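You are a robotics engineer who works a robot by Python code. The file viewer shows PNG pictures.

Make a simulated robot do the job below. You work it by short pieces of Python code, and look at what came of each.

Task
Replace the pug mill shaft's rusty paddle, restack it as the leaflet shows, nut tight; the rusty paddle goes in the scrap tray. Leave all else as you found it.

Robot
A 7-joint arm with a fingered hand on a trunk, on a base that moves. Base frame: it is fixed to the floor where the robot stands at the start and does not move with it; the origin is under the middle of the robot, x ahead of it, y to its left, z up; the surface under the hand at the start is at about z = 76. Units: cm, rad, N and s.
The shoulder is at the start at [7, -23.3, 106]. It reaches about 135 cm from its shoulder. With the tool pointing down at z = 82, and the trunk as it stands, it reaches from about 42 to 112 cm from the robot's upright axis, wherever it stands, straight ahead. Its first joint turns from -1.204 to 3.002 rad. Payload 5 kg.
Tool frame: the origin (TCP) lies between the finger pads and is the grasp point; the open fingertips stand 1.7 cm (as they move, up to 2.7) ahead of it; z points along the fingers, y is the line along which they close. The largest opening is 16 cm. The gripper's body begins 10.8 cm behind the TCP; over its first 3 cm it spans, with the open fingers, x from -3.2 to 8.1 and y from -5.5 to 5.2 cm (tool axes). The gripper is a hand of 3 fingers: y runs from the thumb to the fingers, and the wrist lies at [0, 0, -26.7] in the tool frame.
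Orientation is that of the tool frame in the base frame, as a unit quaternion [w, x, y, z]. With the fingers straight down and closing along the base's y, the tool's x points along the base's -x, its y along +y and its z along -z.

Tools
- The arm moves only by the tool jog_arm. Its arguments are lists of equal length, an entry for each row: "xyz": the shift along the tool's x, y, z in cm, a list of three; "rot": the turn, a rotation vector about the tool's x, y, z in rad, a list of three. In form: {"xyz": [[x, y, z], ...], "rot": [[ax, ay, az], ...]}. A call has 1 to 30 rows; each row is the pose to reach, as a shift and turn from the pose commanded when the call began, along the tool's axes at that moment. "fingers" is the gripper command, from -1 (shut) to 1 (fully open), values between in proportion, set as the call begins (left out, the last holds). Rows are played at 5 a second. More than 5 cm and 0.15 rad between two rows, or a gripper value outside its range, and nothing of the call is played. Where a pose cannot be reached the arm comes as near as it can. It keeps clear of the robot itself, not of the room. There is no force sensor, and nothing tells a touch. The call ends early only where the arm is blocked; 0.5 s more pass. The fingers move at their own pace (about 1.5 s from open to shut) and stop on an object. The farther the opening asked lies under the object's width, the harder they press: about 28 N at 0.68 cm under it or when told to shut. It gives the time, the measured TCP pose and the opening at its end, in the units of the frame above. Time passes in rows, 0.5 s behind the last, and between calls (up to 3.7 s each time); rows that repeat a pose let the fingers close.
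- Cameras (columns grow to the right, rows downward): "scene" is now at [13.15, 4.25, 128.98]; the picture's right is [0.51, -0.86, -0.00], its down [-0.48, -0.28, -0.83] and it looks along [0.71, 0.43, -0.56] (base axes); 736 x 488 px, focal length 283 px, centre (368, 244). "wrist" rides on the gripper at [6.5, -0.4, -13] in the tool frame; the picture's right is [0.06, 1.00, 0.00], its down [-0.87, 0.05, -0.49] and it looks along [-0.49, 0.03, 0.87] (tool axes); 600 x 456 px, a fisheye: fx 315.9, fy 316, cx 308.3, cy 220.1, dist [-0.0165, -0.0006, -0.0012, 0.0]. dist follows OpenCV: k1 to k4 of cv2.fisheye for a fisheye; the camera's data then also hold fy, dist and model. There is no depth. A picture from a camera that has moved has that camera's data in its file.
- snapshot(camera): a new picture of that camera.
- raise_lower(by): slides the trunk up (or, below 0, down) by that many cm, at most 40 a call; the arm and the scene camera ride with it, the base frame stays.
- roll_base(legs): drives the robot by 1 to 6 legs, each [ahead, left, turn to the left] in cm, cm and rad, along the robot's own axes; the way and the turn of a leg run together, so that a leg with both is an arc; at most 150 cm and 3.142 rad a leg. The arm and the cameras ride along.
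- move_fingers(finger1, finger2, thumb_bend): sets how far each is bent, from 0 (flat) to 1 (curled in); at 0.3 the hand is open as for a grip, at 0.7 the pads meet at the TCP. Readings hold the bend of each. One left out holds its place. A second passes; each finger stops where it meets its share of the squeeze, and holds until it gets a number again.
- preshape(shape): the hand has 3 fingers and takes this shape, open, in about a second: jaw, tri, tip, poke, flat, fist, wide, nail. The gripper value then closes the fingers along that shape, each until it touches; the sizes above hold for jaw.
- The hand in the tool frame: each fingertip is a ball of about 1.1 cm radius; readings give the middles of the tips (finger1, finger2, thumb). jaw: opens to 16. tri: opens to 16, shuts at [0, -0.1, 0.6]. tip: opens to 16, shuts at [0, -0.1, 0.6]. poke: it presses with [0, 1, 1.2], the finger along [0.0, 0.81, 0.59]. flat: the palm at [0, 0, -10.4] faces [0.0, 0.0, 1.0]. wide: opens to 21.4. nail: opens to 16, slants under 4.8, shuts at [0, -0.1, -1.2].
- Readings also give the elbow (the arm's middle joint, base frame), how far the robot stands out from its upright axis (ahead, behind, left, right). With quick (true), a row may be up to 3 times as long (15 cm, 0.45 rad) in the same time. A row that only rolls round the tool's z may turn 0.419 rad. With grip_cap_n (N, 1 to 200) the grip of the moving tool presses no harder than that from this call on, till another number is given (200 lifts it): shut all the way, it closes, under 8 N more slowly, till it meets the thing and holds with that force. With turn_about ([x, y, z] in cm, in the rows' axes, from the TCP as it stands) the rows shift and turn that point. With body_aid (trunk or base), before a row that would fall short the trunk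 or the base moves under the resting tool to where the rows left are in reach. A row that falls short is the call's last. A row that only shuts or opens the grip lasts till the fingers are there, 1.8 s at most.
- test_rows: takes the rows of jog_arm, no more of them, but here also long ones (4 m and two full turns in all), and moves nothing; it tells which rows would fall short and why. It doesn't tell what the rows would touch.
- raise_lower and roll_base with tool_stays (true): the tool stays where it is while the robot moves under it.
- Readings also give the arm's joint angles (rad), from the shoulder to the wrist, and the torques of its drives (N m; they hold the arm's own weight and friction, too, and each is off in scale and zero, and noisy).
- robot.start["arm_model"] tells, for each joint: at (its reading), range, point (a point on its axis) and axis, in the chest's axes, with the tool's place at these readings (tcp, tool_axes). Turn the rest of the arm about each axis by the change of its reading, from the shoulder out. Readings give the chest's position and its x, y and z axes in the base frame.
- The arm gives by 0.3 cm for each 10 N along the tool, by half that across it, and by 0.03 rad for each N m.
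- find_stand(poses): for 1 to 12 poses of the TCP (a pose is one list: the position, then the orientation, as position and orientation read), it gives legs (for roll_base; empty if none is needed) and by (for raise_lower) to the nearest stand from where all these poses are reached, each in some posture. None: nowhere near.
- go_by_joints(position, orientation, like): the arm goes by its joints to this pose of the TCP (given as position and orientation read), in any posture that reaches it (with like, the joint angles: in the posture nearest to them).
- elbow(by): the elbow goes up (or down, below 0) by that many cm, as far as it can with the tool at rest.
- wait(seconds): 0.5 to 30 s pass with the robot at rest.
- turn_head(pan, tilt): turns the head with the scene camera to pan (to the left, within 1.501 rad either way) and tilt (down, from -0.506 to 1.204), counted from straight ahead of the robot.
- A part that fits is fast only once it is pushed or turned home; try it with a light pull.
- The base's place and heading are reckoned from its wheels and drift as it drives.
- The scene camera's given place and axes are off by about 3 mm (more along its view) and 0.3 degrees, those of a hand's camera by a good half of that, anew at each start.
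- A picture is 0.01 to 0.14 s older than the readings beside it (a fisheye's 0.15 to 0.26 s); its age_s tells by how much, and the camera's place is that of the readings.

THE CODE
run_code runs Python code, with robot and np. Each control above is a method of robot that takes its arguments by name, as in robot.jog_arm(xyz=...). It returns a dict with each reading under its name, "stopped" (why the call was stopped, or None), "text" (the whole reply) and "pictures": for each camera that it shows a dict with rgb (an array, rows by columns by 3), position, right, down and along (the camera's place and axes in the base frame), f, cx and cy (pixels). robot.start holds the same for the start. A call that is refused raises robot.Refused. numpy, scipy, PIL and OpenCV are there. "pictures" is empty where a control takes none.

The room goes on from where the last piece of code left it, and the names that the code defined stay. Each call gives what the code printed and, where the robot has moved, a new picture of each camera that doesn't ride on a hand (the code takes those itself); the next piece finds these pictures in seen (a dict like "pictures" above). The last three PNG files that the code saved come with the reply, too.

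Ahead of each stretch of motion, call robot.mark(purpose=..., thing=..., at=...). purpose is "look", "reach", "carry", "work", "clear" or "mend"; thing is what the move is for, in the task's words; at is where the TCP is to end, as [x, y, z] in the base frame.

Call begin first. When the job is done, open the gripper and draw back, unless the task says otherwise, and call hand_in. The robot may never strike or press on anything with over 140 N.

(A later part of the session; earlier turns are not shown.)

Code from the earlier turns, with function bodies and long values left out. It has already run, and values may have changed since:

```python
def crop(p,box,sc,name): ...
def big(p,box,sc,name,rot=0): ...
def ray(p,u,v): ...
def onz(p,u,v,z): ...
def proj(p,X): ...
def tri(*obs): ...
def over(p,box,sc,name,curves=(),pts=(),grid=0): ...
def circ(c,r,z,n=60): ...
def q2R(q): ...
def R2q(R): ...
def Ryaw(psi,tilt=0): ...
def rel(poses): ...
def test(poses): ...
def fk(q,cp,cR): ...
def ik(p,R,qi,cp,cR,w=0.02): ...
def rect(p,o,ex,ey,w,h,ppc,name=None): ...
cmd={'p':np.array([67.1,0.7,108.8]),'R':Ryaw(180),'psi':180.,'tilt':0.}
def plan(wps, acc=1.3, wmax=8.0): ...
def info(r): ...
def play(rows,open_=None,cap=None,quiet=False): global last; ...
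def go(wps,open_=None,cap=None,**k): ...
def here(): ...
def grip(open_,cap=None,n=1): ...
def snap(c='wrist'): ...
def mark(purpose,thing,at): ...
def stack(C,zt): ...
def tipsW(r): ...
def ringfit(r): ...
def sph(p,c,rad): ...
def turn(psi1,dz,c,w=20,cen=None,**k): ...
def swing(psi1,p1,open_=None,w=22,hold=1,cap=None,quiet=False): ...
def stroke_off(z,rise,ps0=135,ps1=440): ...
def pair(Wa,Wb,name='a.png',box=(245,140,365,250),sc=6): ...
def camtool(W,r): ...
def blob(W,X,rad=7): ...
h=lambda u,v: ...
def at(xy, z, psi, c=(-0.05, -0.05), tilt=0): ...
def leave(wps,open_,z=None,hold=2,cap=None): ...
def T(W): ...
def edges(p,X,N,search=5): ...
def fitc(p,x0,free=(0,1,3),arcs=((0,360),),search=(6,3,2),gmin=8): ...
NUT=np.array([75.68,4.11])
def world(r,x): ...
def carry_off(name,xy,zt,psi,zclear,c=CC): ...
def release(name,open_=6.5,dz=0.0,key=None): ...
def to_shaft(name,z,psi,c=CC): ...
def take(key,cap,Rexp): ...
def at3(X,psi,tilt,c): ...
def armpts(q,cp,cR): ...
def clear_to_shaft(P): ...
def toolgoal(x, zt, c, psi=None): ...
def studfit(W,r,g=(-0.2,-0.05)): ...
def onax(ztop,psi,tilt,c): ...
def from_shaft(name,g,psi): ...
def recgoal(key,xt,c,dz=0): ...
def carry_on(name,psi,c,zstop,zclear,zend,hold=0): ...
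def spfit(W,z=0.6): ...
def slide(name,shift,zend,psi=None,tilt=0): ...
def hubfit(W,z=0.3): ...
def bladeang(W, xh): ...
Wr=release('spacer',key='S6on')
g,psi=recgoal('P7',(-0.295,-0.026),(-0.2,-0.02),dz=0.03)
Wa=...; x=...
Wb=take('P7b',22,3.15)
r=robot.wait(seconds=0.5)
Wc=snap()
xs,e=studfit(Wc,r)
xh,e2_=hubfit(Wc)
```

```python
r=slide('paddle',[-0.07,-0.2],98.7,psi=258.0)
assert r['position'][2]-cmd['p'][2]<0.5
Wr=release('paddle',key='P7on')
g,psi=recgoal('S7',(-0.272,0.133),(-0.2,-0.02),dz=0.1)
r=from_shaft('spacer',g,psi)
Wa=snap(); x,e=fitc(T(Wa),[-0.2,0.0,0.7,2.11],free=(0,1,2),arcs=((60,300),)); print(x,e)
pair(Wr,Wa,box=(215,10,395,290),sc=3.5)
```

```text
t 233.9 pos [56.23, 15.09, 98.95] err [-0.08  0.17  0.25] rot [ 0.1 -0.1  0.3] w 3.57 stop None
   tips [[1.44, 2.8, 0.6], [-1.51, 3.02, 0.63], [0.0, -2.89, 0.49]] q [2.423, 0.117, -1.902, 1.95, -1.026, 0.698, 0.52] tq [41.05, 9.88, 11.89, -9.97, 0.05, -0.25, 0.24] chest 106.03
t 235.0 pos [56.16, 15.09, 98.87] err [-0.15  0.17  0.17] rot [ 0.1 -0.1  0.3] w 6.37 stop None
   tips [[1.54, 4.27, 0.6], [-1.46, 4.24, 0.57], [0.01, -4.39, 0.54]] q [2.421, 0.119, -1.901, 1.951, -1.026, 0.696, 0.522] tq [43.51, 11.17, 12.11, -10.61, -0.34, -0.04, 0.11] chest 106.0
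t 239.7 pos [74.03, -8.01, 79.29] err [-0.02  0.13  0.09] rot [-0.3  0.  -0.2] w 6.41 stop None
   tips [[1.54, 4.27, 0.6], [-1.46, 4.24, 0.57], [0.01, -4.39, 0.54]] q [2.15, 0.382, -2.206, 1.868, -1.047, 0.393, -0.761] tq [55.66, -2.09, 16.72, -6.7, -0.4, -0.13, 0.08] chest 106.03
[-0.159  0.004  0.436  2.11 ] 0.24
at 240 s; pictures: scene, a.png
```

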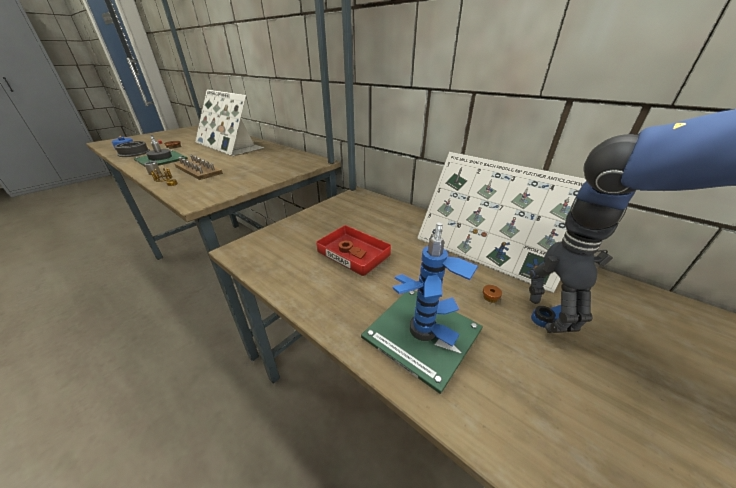

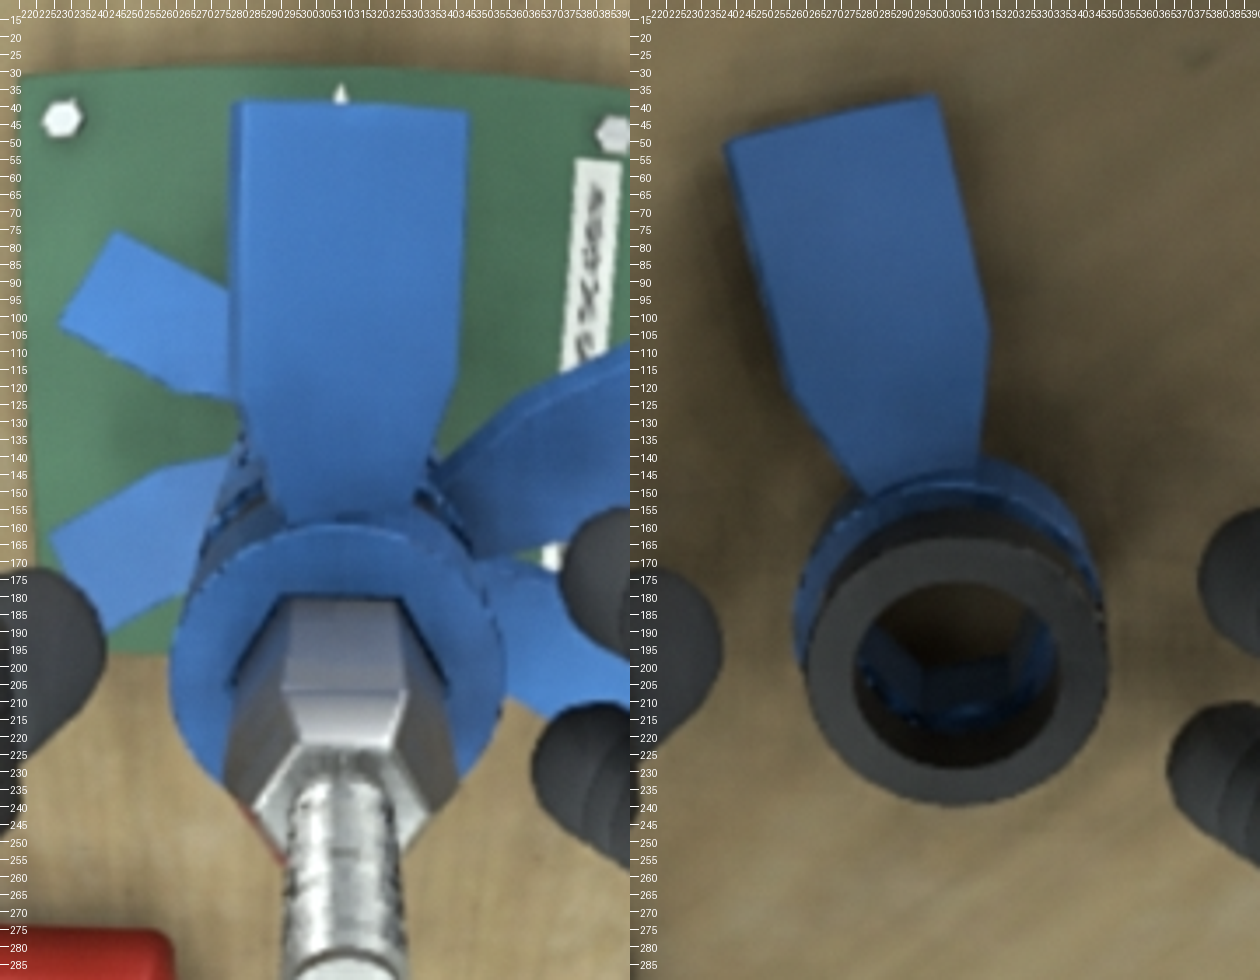

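```python
Wb=take('S7b',15,2.98)
r=carry_on('spacer',275,(-0.2,0.06),104.4,107.4,100.2,hold=2)
Wc=snap(); xs,e=studfit(Wc,r); xh,e2_=spfit(Wc,0.45); xb,e3=fitc(T(Wc),[-0.25,0.05,0.45,1.42],free=(0,1,3),arcs=((-100,-30),(30,100),(130,230)),search=(4,2)); print('stud',xs,e,'ring',xh,e2_,'bore',xb,e3)
pair(Wb,Wc,box=(215,110,395,290),sc=4)
```

```text
t 242.1 pos [73.97, -8.03, 79.3] err [-0.08  0.11  0.1 ] rot [-0.3  0.  -0.2] w 3.17 stop None
   tips [[1.53, 2.24, 0.52], [-1.5, 2.95, 0.77], [-0.04, -2.6, 0.43]] q [2.152, 0.382, -2.204, 1.868, -1.047, 0.394, -0.763] tq [55.99, -3.71, 16.14, -6.56, -0.2, -0.16, 0.29] chest 106.03
   ring in tool [-0.54  0.24] R 2.88 world [73.47 -7.73 78.73]
t 246.8 pos [56.19, 14.98, 104.46] err [0.   0.08 0.15] rot [ 0.  -0.2 -0.1] w 3.13 stop None
   tips [[1.44, 2.29, 0.59], [-1.5, 2.88, 0.58], [-0.04, -2.6, 0.43]] q [2.412, 0.141, -1.794, 1.89, -1.187, 0.75, 0.145] tq [42.7, 12.56, 13.23, -8.87, -0.1, -0.27, 0.35] chest 106.05
stud [-0.309  0.139 -0.24   0.52 ] 0.33 ring [-0.243  0.34   0.447  2.11 ] 0.14 bore [-0.164  0.063  0.45   1.559] 0.94
at 247 s; pictures: scene, a.png
```

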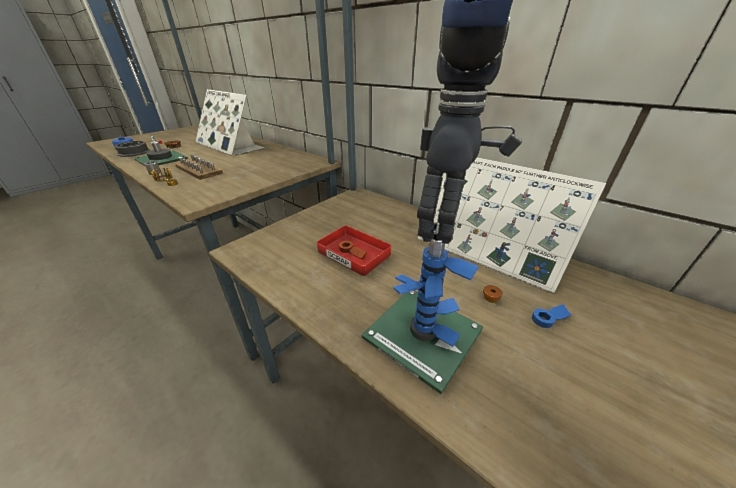

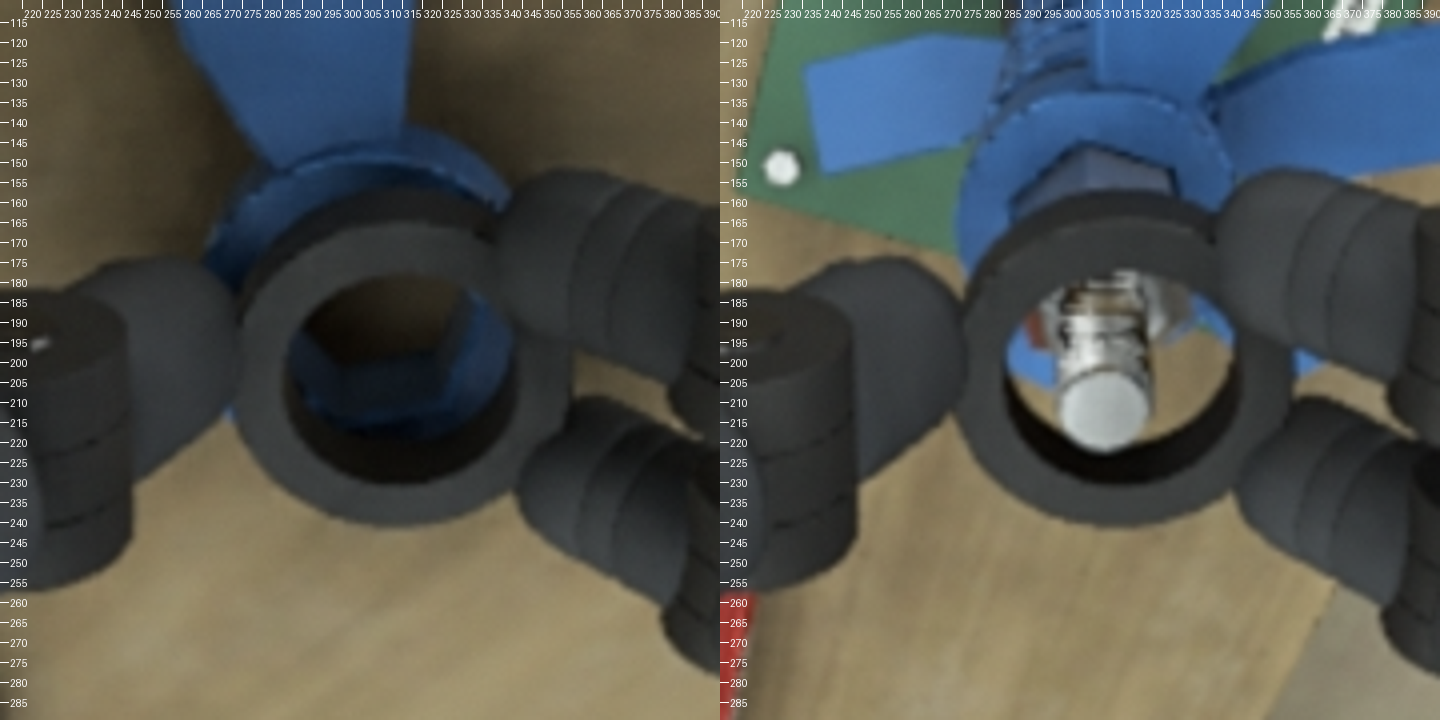

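```python
r=slide('spacer',[-0.06,-0.2],100.08)
assert r['position'][2]-cmd['p'][2]<0.5
Wr=release('spacer',key='S7on')
g,psi=recgoal('P8',(-0.26,-0.11),(-0.2,-0.0),dz=0.05)
r=from_shaft('top paddle',g,psi)
Wa=snap(); x,e=hubfit(Wa); print(x,e,bladeang(Wa,x))
pair(Wr,Wa,box=(215,10,395,290),sc=3.5)
```

```text
t 248.4 pos [56.23, 15.0, 100.49] err [-0.15  0.03  0.41] rot [ 0.1 -0.1 -0.1] w 3.21 stop None
   tips [[1.56, 2.27, 0.43], [-1.5, 2.88, 0.58], [-0.04, -2.6, 0.43]] q [2.36, 0.14, -1.801, 1.925, -1.168, 0.682, 0.18] tq [42.4, 7.64, 12.48, -7.5, 0.11, 0.29, 0.41] chest 106.05
t 249.7 pos [56.38, 15.07, 100.27] err [-0.    0.1   0.19] rot [ 0.1 -0.1 -0.1] w 6.5 stop None
   tips [[1.47, 4.44, 0.63], [-1.5, 4.26, 0.61], [0.04, -4.4, 0.49]] q [2.356, 0.14, -1.803, 1.927, -1.166, 0.679, 0.18] tq [44.11, 10.06, 12.53, -9.9, -0.35, -0.18, 0.21] chest 106.04
t 253.8 pos [74.12, -7.94, 78.17] err [-0.02  0.09  0.3 ] rot [-0.1  0.1  0. ] w 6.44 stop None
   tips [[1.49, 4.28, 0.58], [-1.5, 4.26, 0.61], [0.04, -4.4, 0.49]] q [2.145, 0.374, -2.227, 1.866, -1.019, 0.389, -1.019] tq [55.43, -3.14, 14.97, -6.66, -0.12, -0.02, 0.02] chest 106.02
[-0.111  0.028  0.48   2.278] 0.22 (np.float64(1.2), np.float64(2.9))
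at 254 s; pictures: scene, a.png
```

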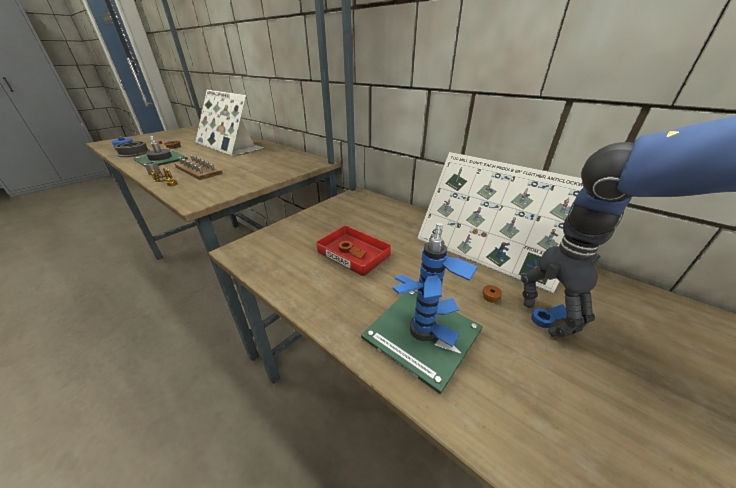

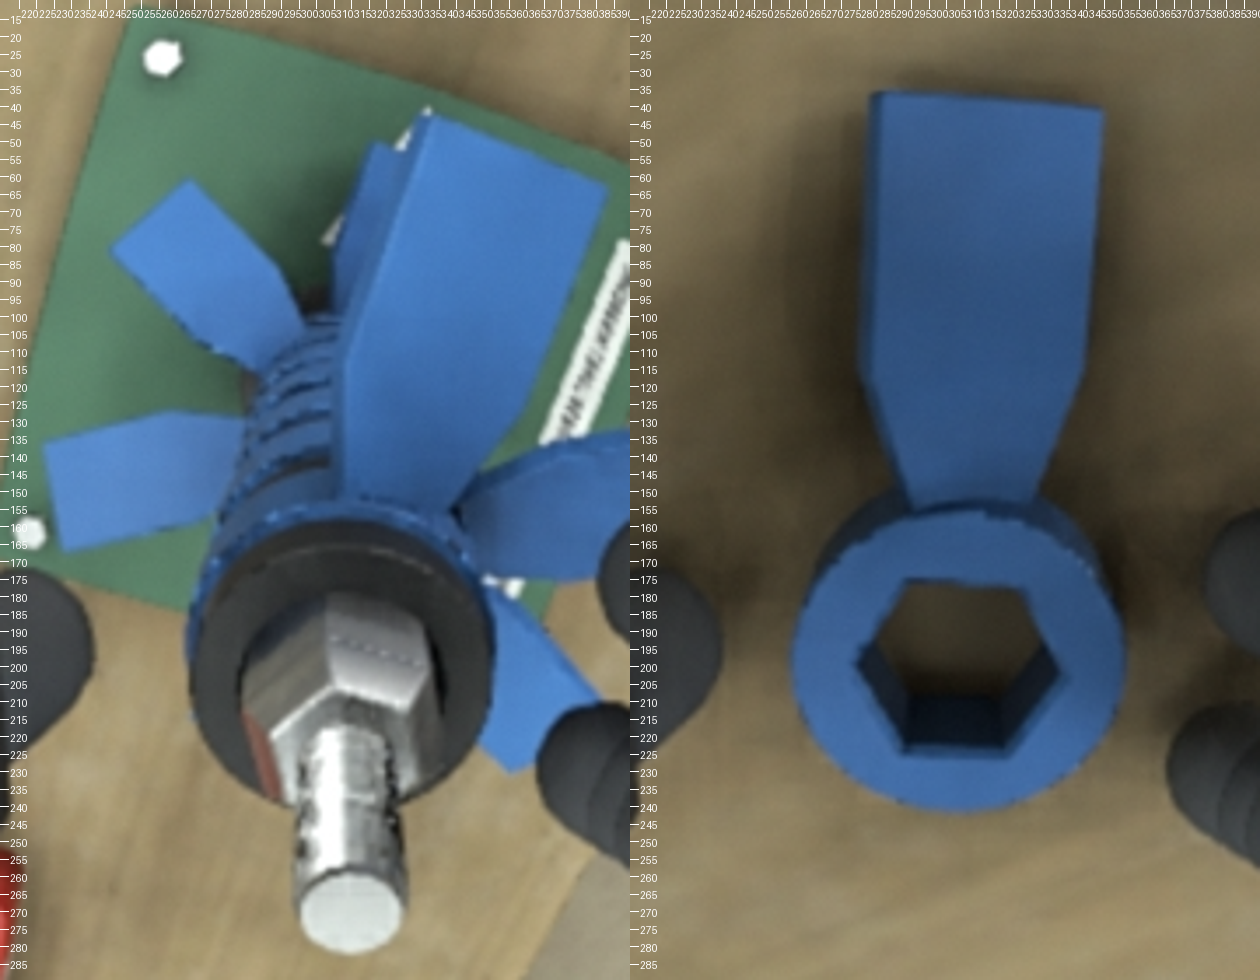

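```python
Wb=take('P8b',22,3.15)
r=carry_on('top paddle',319,(-0.15,0.1),104.4,107.7,101.9,hold=1)
Wc=snap(); xs,e=studfit(Wc,r); xh,e2_=hubfit(Wc); print('stud',xs,e,'hub',xh,e2_,bladeang(Wc,xh))
pair(Wb,Wc,box=(215,10,395,260),sc=4)
```

```text
t 255.3 pos [74.22, -7.88, 78.16] err [0.08 0.15 0.29] rot [-0.1  0.1  0. ] w 3.69 stop None
   tips [[1.55, 2.81, 0.55], [-1.47, 2.92, 0.6], [0.01, -3.02, 0.5]] q [2.143, 0.372, -2.227, 1.864, -1.019, 0.389, -1.019] tq [55.93, -3.37, 13.62, -6.55, -0.43, 0.15, 0.15] chest 106.01
   ring in tool [-0.06  0.12] R 3.14 world [74.1  -7.93 77.61]
t 259.7 pos [56.16, 15.14, 104.53] err [-0.13  0.07  0.22] rot [ 0.   0.  -0.2] w 3.68 stop None
   tips [[1.55, 2.81, 0.55], [-1.47, 2.92, 0.6], [-0.05, -2.91, 0.35]] q [2.431, 0.136, -1.819, 1.89, -1.155, 0.763, -0.614] tq [43.11, 13.91, 14.29, -11.12, 0.02, -0.42, 0.23] chest 105.89
stud [-0.288  0.037 -0.17   0.52 ] 0.21 hub [-0.05   0.161  0.255  2.278] 0.23 (np.float64(2.9), np.float64(2.82))
at 260 s; pictures: scene, a.png
```

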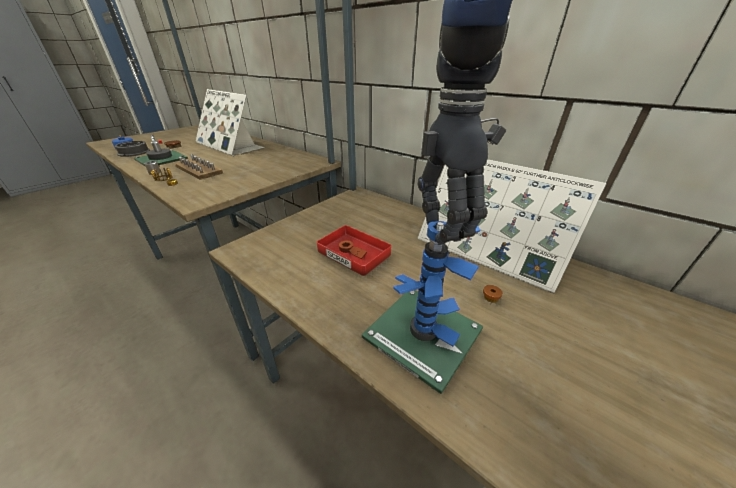

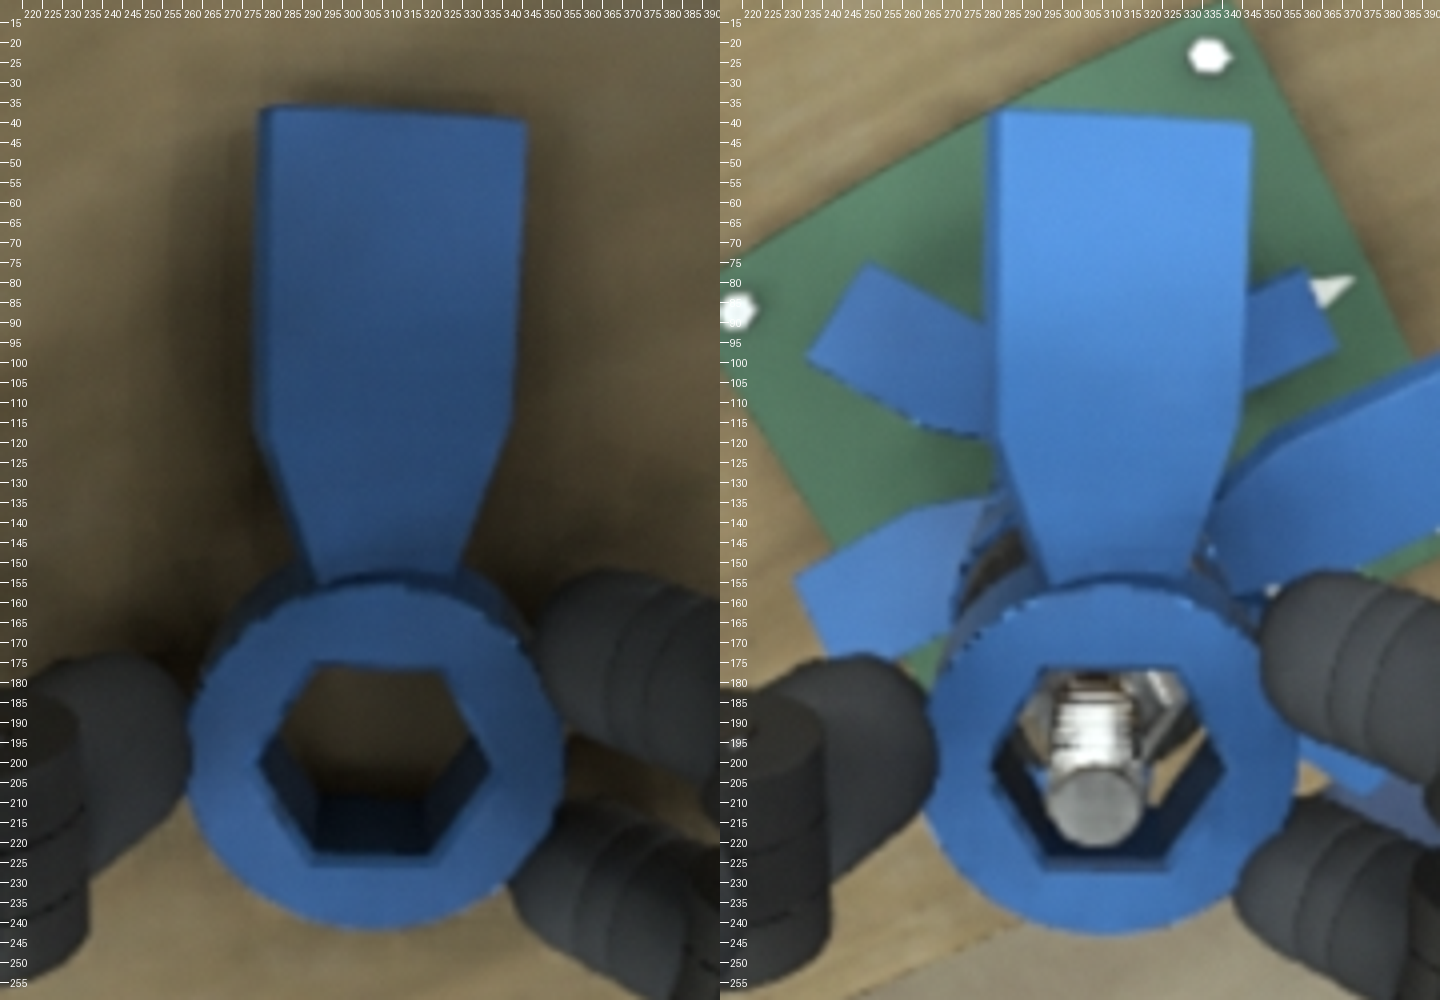

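```python
r=slide('top paddle',[-0.16,-0.12],101.8,psi=317.9)
assert r['position'][2]-cmd['p'][2]<0.55
Wr=release('top paddle',key='P8on')
print(hubfit(Wr),studfit(Wr,last))
g,psi=recgoal('washer',(-0.237,0.043),(-0.15,0.02),dz=-0.05)
r=from_shaft('washer',g,psi)
Wa=snap(); x,e=fitc(T(Wa),[-0.15,0.0,0.6,2.27],free=(0,1,2),arcs=((60,300),)); print(x,e)
pair(Wr,Wa,box=(215,10,395,290),sc=3.5)
```

```text
t 261.1 pos [56.25, 15.36, 102.13] err [0.   0.1  0.33] rot [0.1 0.1 0. ] w 3.68 stop None
   tips [[1.55, 2.81, 0.55], [-1.47, 2.92, 0.6], [-0.05, -2.91, 0.35]] q [2.396, 0.134, -1.819, 1.911, -1.145, 0.721, -0.574] tq [43.09, 9.91, 12.99, -10.46, -0.22, -0.11, 0.04] chest 105.89
t 262.3 pos [56.18, 15.42, 102.06] err [-0.07  0.16  0.26] rot [0.1 0.1 0. ] w 6.46 stop None
   tips [[1.54, 4.15, 0.58], [-1.49, 4.29, 0.62], [0.03, -4.41, 0.56]] q [2.396, 0.134, -1.819, 1.911, -1.145, 0.719, -0.572] tq [42.63, 10.61, 14.04, -10.21, -0.32, -0.13, 0.08] chest 105.88
(array([-0.074,  0.159,  0.252,  2.278]), 0.27) (array([-0.204,  0.185, -2.64 ,  0.52 ]), 0.41)
t 265.8 pos [75.84, 4.16, 78.98] err [0.11 0.16 0.26] rot [0.  0.  0.2] w 6.5 stop None
   tips [[1.54, 4.15, 0.58], [-1.49, 4.29, 0.62], [0.03, -4.41, 0.56]] q [2.126, 0.176, -2.182, 1.735, -0.993, 0.454, -1.012] tq [59.4, 4.8, 14.39, -7.33, -0.17, -0.03, 0.27] chest 105.87
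[-0.17  -0.056  0.645  2.27 ] 0.26
at 266 s; pictures: scene, a.png
```

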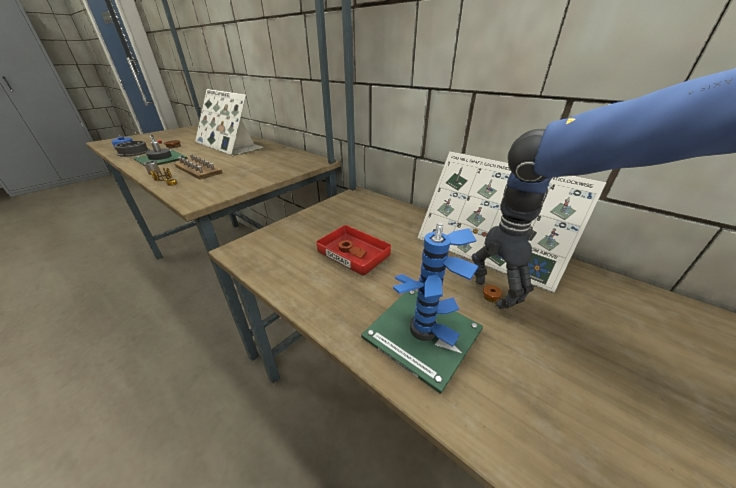

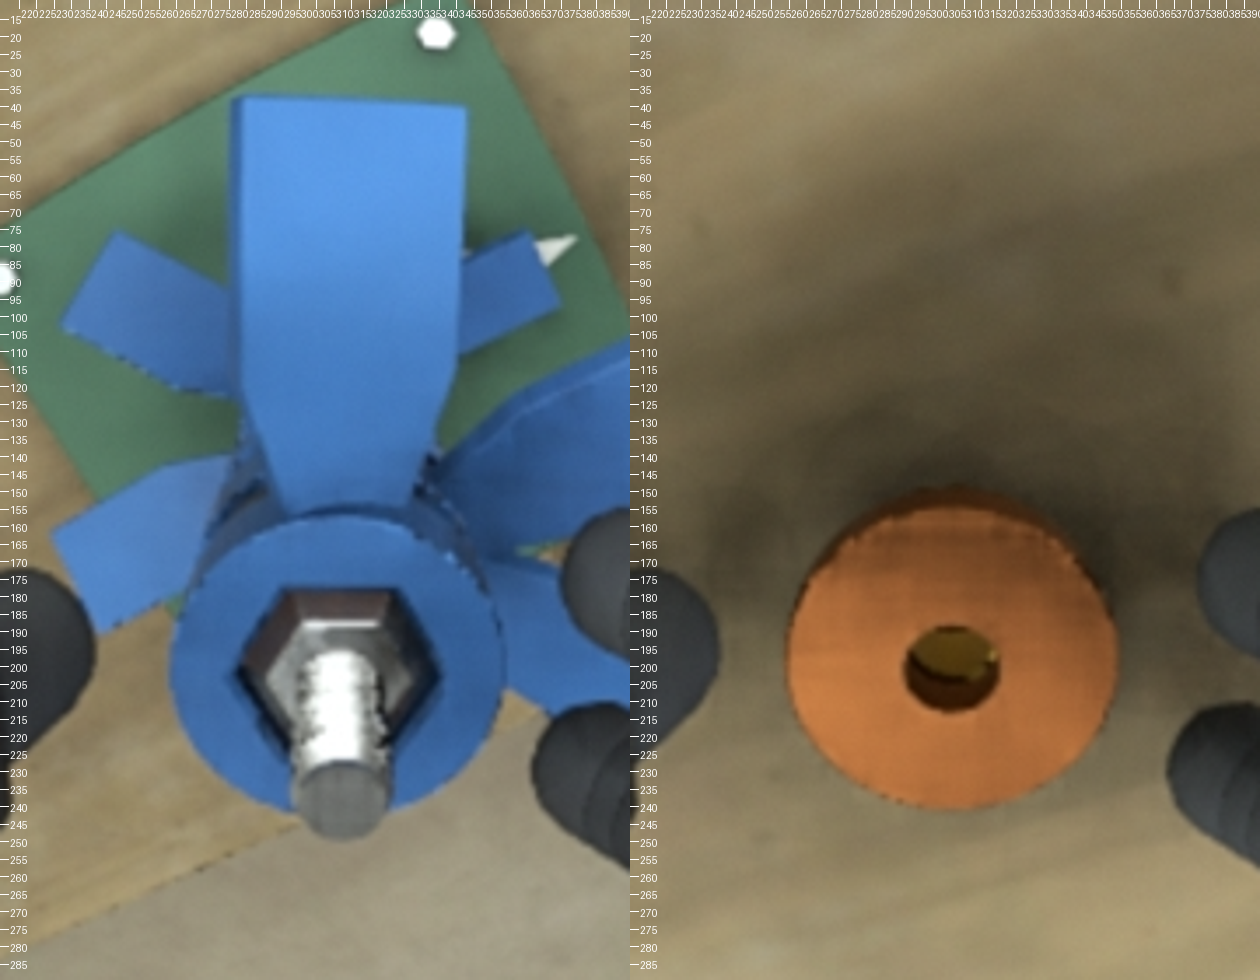

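```python
Wb=take('Wb',16,3.12)
r=carry_on('washer',325,(-0.13,0.05),106.55,107.6,103.2,hold=2)
r=robot.wait(seconds=0.5); info(r)
Wc=snap(); xb,e=fitc(T(Wc),[-0.15,0.05,0.5,0.665],free=(0,1,3),search=(5,2)); xh,e2_=fitc(T(Wc),[-0.15,0.05,0.5,2.27],free=(0,1,2),arcs=((135,245),(80,100),(-50,-30))); print('bore',xb,e,'rim',xh,e2_)
zs=r['position'][2]-104.7; zh=r['position'][2]-101.65
xp,e=fitc(T(Wc),[-0.1,0.05,zh,2.278],free=(0,1),arcs=((-100,-25),(25,70))); print('hub',xp,e)
over(T(Wc),(255,120,365,245),9,'a.png',curves=[(circ(xb,xb[3],xb[2]),'lime'),(circ(xb,.52,zs),'red'),(circ(xp,xp[3],xp[2]),'cyan')],grid=5)
over(snap('scene'),(410,190,470,260),12,'c.png',grid=5)
```

```text
t 267.5 pos [75.83, 4.14, 78.99] err [0.1  0.14 0.27] rot [-0.  -0.1  0.2] w 3.76 stop None
   tips [[1.45, 2.77, 0.69], [-1.46, 2.89, 0.57], [0.0, -3.21, 0.48]] q [2.126, 0.178, -2.182, 1.735, -0.993, 0.454, -1.012] tq [57.88, 4.76, 14.44, -7.66, -0.14, -0.32, 0.23] chest 105.87
   ring in tool [-0.12 -0.01] R 3.2 world [75.74  4.22 78.41]
t 271.5 pos [56.15, 15.13, 106.6] err [-0.1   0.07  0.14] rot [-0.  -0.1  0.2] w 3.64 stop None
   tips [[1.53, 2.73, 0.59], [-1.47, 2.71, 0.57], [0.02, -2.98, 0.44]] q [2.468, 0.133, -1.827, 1.866, -1.159, 0.803, -0.745] tq [43.78, 12.08, 12.83, -9.93, -0.06, -0.2, 0.2] chest 105.95
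t 272.0 pos [56.15, 15.13, 106.65] err [-0.1   0.07  0.19] rot [-0.  -0.1  0.2] w 3.64 stop None
   tips [[1.53, 2.73, 0.59], [-1.47, 2.71, 0.57], [0.02, -2.98, 0.44]] q [2.468, 0.133, -1.827, 1.866, -1.157, 0.803, -0.745] tq [40.89, 12.24, 12.51, -11.02, -0.3, -0.14, 0.39] chest 105.95
bore [-0.158  0.073  0.5    0.664] 0.23 rim [ 0.182  0.014 -0.008  2.27 ] 0.32
hub [-0.093  0.019  5.     2.278] 0.85
at 272 s; pictures: scene, a.png, c.png
```

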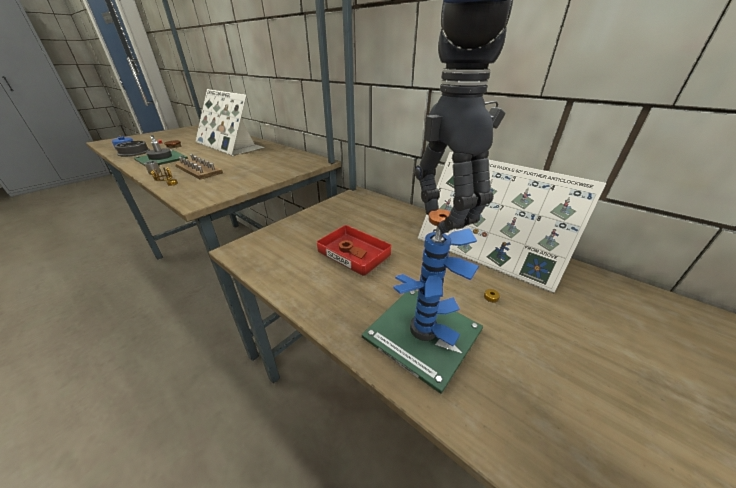

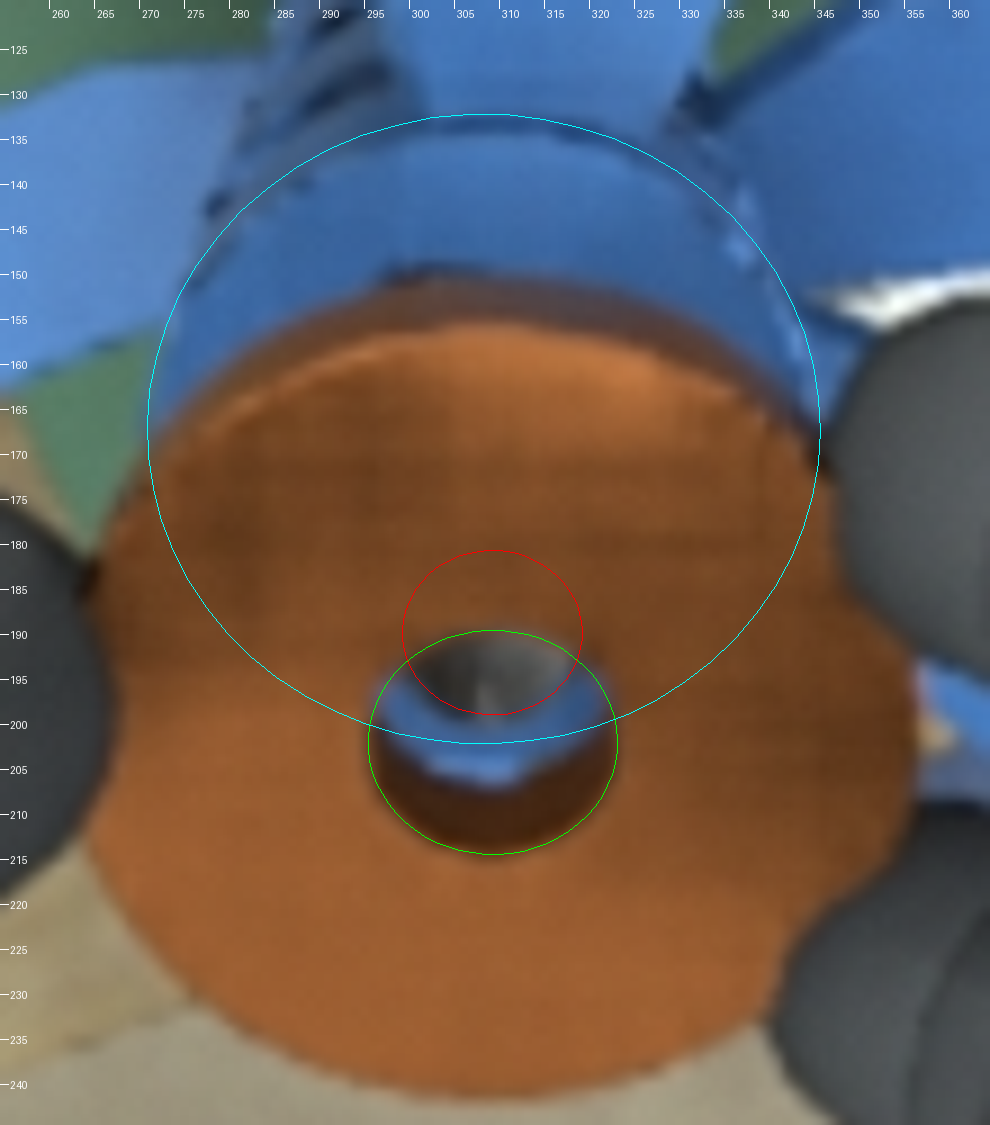

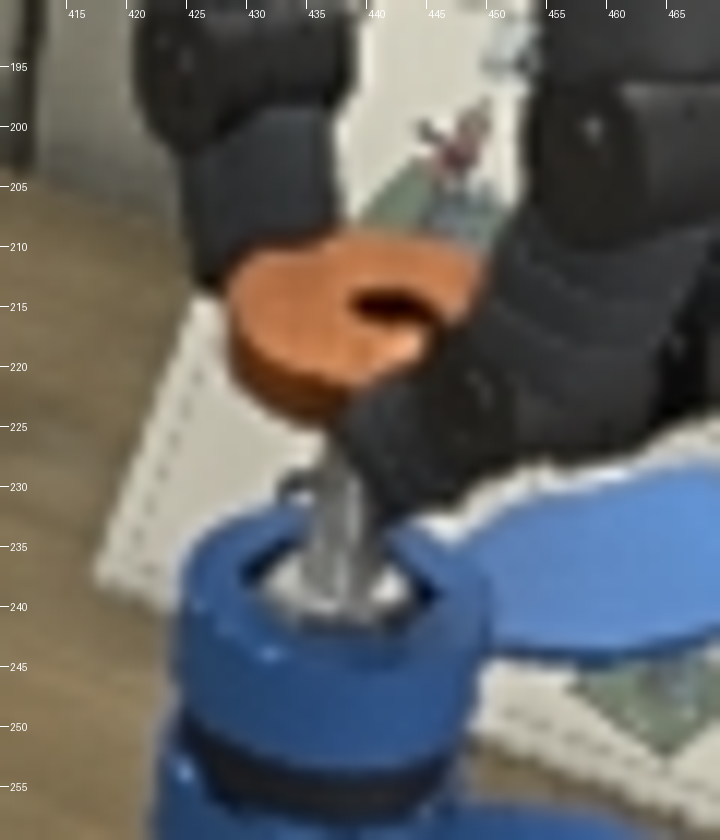

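```python
p=cmd['p']+cmd['R']@np.r_[-0.02,-0.03,0]; mark('work','washer',[p[0],p[1],103.2])
r=go([([p[0],p[1],105.4],325,0,0,0.35)])
Wa=snap(); err=r['position'][2]-cmd['p'][2]
if err<0.4:
    r=go([([p[0],p[1],103.05],325,0,0,0.7)])
Wb=snap(); pair(Wa,Wb,box=(235,120,385,260),sc=4.5)
```

```text
t 273.1 pos [56.13, 15.28, 105.57] err [-0.12  0.19  0.17] rot [-0.  -0.1  0.2] w 3.63 stop None
   tips [[1.53, 2.73, 0.59], [-1.47, 2.71, 0.57], [0.02, -2.98, 0.44]] q [2.454, 0.133, -1.826, 1.878, -1.152, 0.785, -0.733] tq [42.76, 12.62, 11.97, -11.2, -0.38, -0.55, 0.33] chest 105.95
t 274.3 pos [56.17, 15.16, 103.28] err [-0.08  0.07  0.23] rot [-0.  -0.1  0.2] w 3.64 stop None
   tips [[1.53, 2.73, 0.59], [-1.47, 2.71, 0.57], [0.1, -2.99, 0.48]] q [2.423, 0.133, -1.827, 1.902, -1.14, 0.745, -0.71] tq [43.54, 12.34, 11.39, -10.74, -0.78, -0.49, 0.28] chest 105.96
at 274 s; pictures: scene, a.png
```

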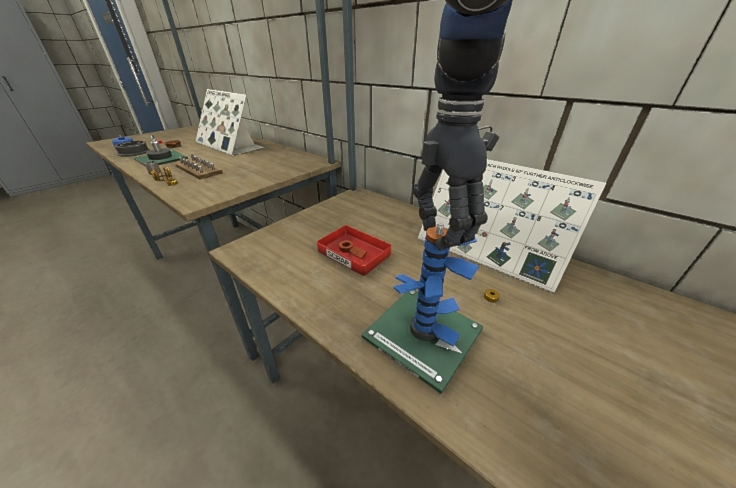

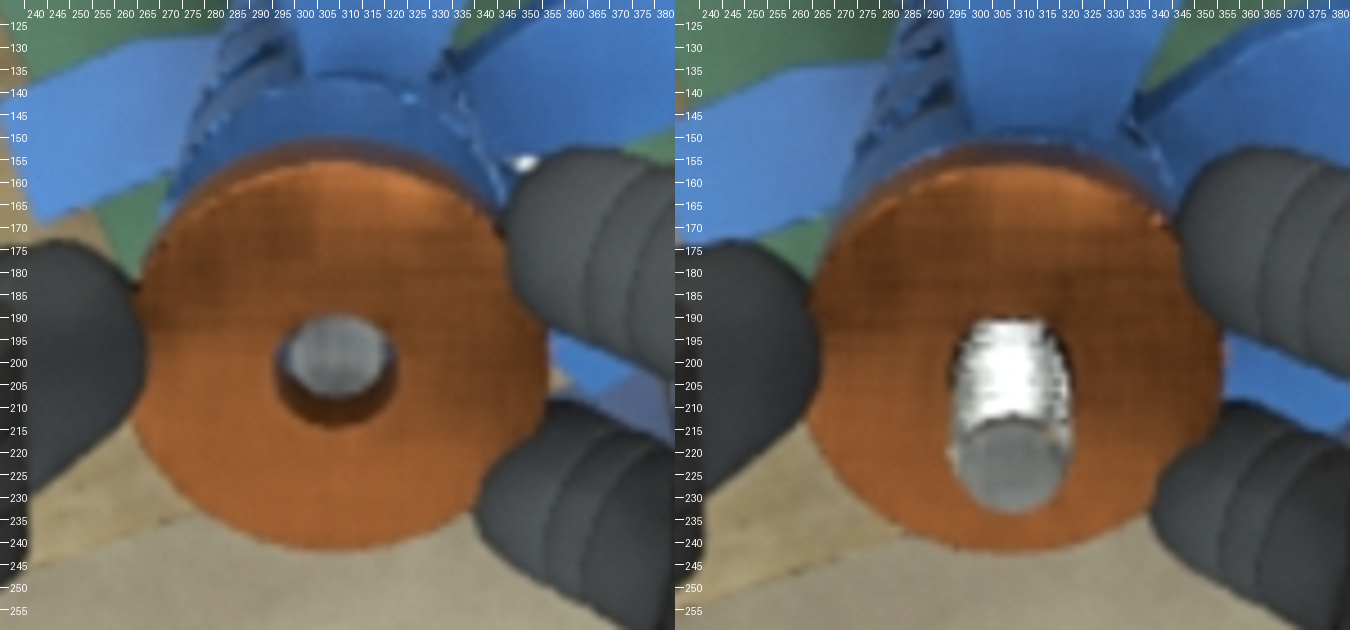

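```python
Wr=release('washer',key='Won',open_=6.0)
g=at(NUT,77.9,385,(-0.17,-0.02))
r=from_shaft('nut',g,385)
Wa=snap(); x,e=fitc(T(Wa),[-0.15,0.0,0.5,1.715],free=(0,1,2),arcs=((60,300),),search=(8,4,2)); print(x,e)
pair(Wr,Wa,box=(235,120,385,260),sc=4.5)
```

```text
t 275.6 pos [56.14, 15.14, 103.28] err [-0.11  0.05  0.23] rot [-0.  -0.1  0.2] w 5.91 stop None
   tips [[1.42, 4.0, 0.62], [-1.51, 4.03, 0.74], [-0.06, -4.25, 0.52]] q [2.423, 0.133, -1.827, 1.902, -1.14, 0.745, -0.709] tq [42.18, 11.47, 11.77, -9.49, -0.43, -0.27, 0.11] chest 105.95
t 279.2 pos [75.87, 4.21, 78.01] err [-0.04  0.16  0.2 ] rot [-0.   0.2 -0.3] w 5.97 stop None
   tips [[1.42, 4.0, 0.62], [-1.51, 4.03, 0.74], [-0.06, -4.25, 0.52]] q [2.14, 0.157, -2.231, 1.733, -0.935, 0.466, -2.035] tq [58.15, 6.17, 14.9, -6.92, -0.18, -0.15, 0.33] chest 106.07
[-0.297 -0.049  0.622  1.715] 0.25
at 279 s; pictures: scene, a.png
```

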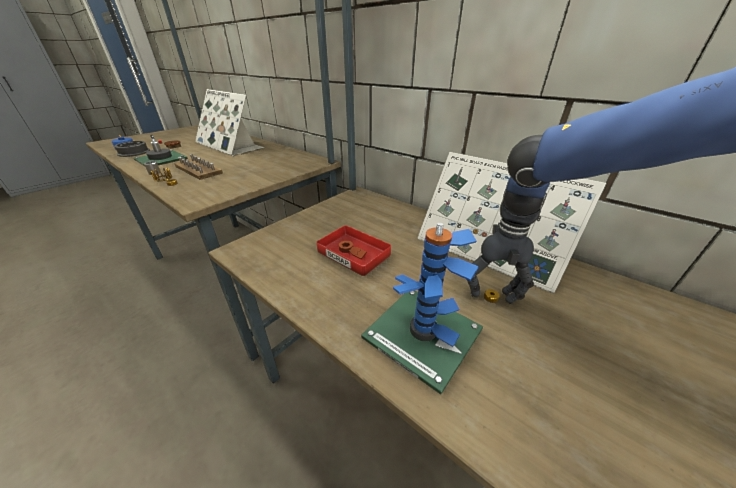

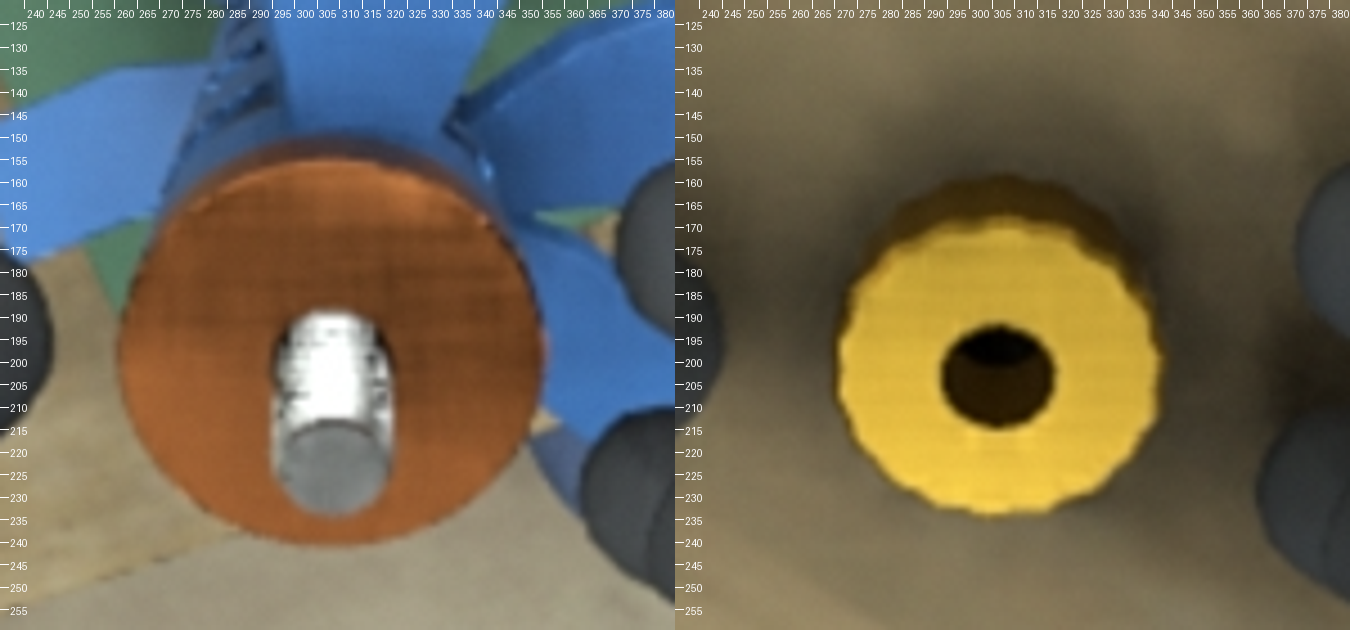

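```python
Wb=take('nutb',22,2.65)
r=carry_on('nut',445,(-0.2,0.0),107.0,108.0,105.2,hold=2)
r=robot.wait(seconds=0.5); info(r)
Wc=snap(); xb,e=fitc(T(Wc),[-0.2,0.0,0.45,0.625],free=(0,1,3),search=(6,2)); xh,e2_=fitc(T(Wc),[-0.2,0.0,0.45,1.715],free=(0,1,2),arcs=((135,245),(80,100),(-50,50))); print('bore',xb,e,'rim',xh,e2_)
zs=r['position'][2]-104.7; zh=r['position'][2]-102.65
xp,e=fitc(T(Wc),[-0.2,0.0,zh,2.27],free=(0,1),arcs=((-110,45),)); print('washer',xp,e)
over(T(Wc),(255,120,365,245),9,'a.png',curves=[(circ(xb,xb[3],xb[2]),'lime'),(circ(xb,.52,zs),'red'),(circ(xp,xp[3],xp[2]),'cyan')],grid=5)
over(snap('scene'),(410,190,470,260),12,'c.png',grid=5)
```

```text
t 280.9 pos [75.87, 4.18, 78.02] err [-0.04  0.13  0.21] rot [ 0.1  0.1 -0.3] w 2.79 stop None
   tips [[1.51, 2.03, 0.75], [-1.54, 2.39, 0.62], [-0.03, -3.01, 0.48]] q [2.142, 0.157, -2.231, 1.733, -0.935, 0.466, -2.035] tq [57.08, 4.39, 13.04, -6.84, -0.12, -0.15, 0.2] chest 106.07
   ring in tool [-0.3  -0.17] R 2.85 world [75.53  4.21 77.4 ]
t 285.2 pos [56.03, 15.29, 107.14] err [-0.1   0.    0.23] rot [ 0.2 -0.2 -0. ] w 2.7 stop None
   tips [[1.46, 1.83, 0.57], [-1.55, 2.3, 0.66], [0.04, -2.61, 0.38]] q [2.608, 0.096, -1.991, 1.885, -0.909, 0.88, -2.752] tq [34.85, 13.77, 9.92, -11.75, -0.06, -0.18, 0.38] chest 105.92
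t 285.7 pos [56.04, 15.29, 107.13] err [-0.09  0.    0.22] rot [ 0.2 -0.2 -0. ] w 2.7 stop None
   tips [[1.46, 1.83, 0.57], [-1.55, 2.3, 0.66], [0.04, -2.61, 0.38]] q [2.608, 0.096, -1.991, 1.885, -0.909, 0.88, -2.752] tq [38.51, 15.67, 8.91, -12.59, -0.43, -0.11, 0.1] chest 105.92
bore [-0.336 -0.001  0.45   0.625] 0.18 rim [-0.117 -0.019  0.128  1.715] 0.49
washer [-0.008 -0.025  4.48   2.27 ] 0.51
at 286 s; pictures: scene, a.png, c.png
```

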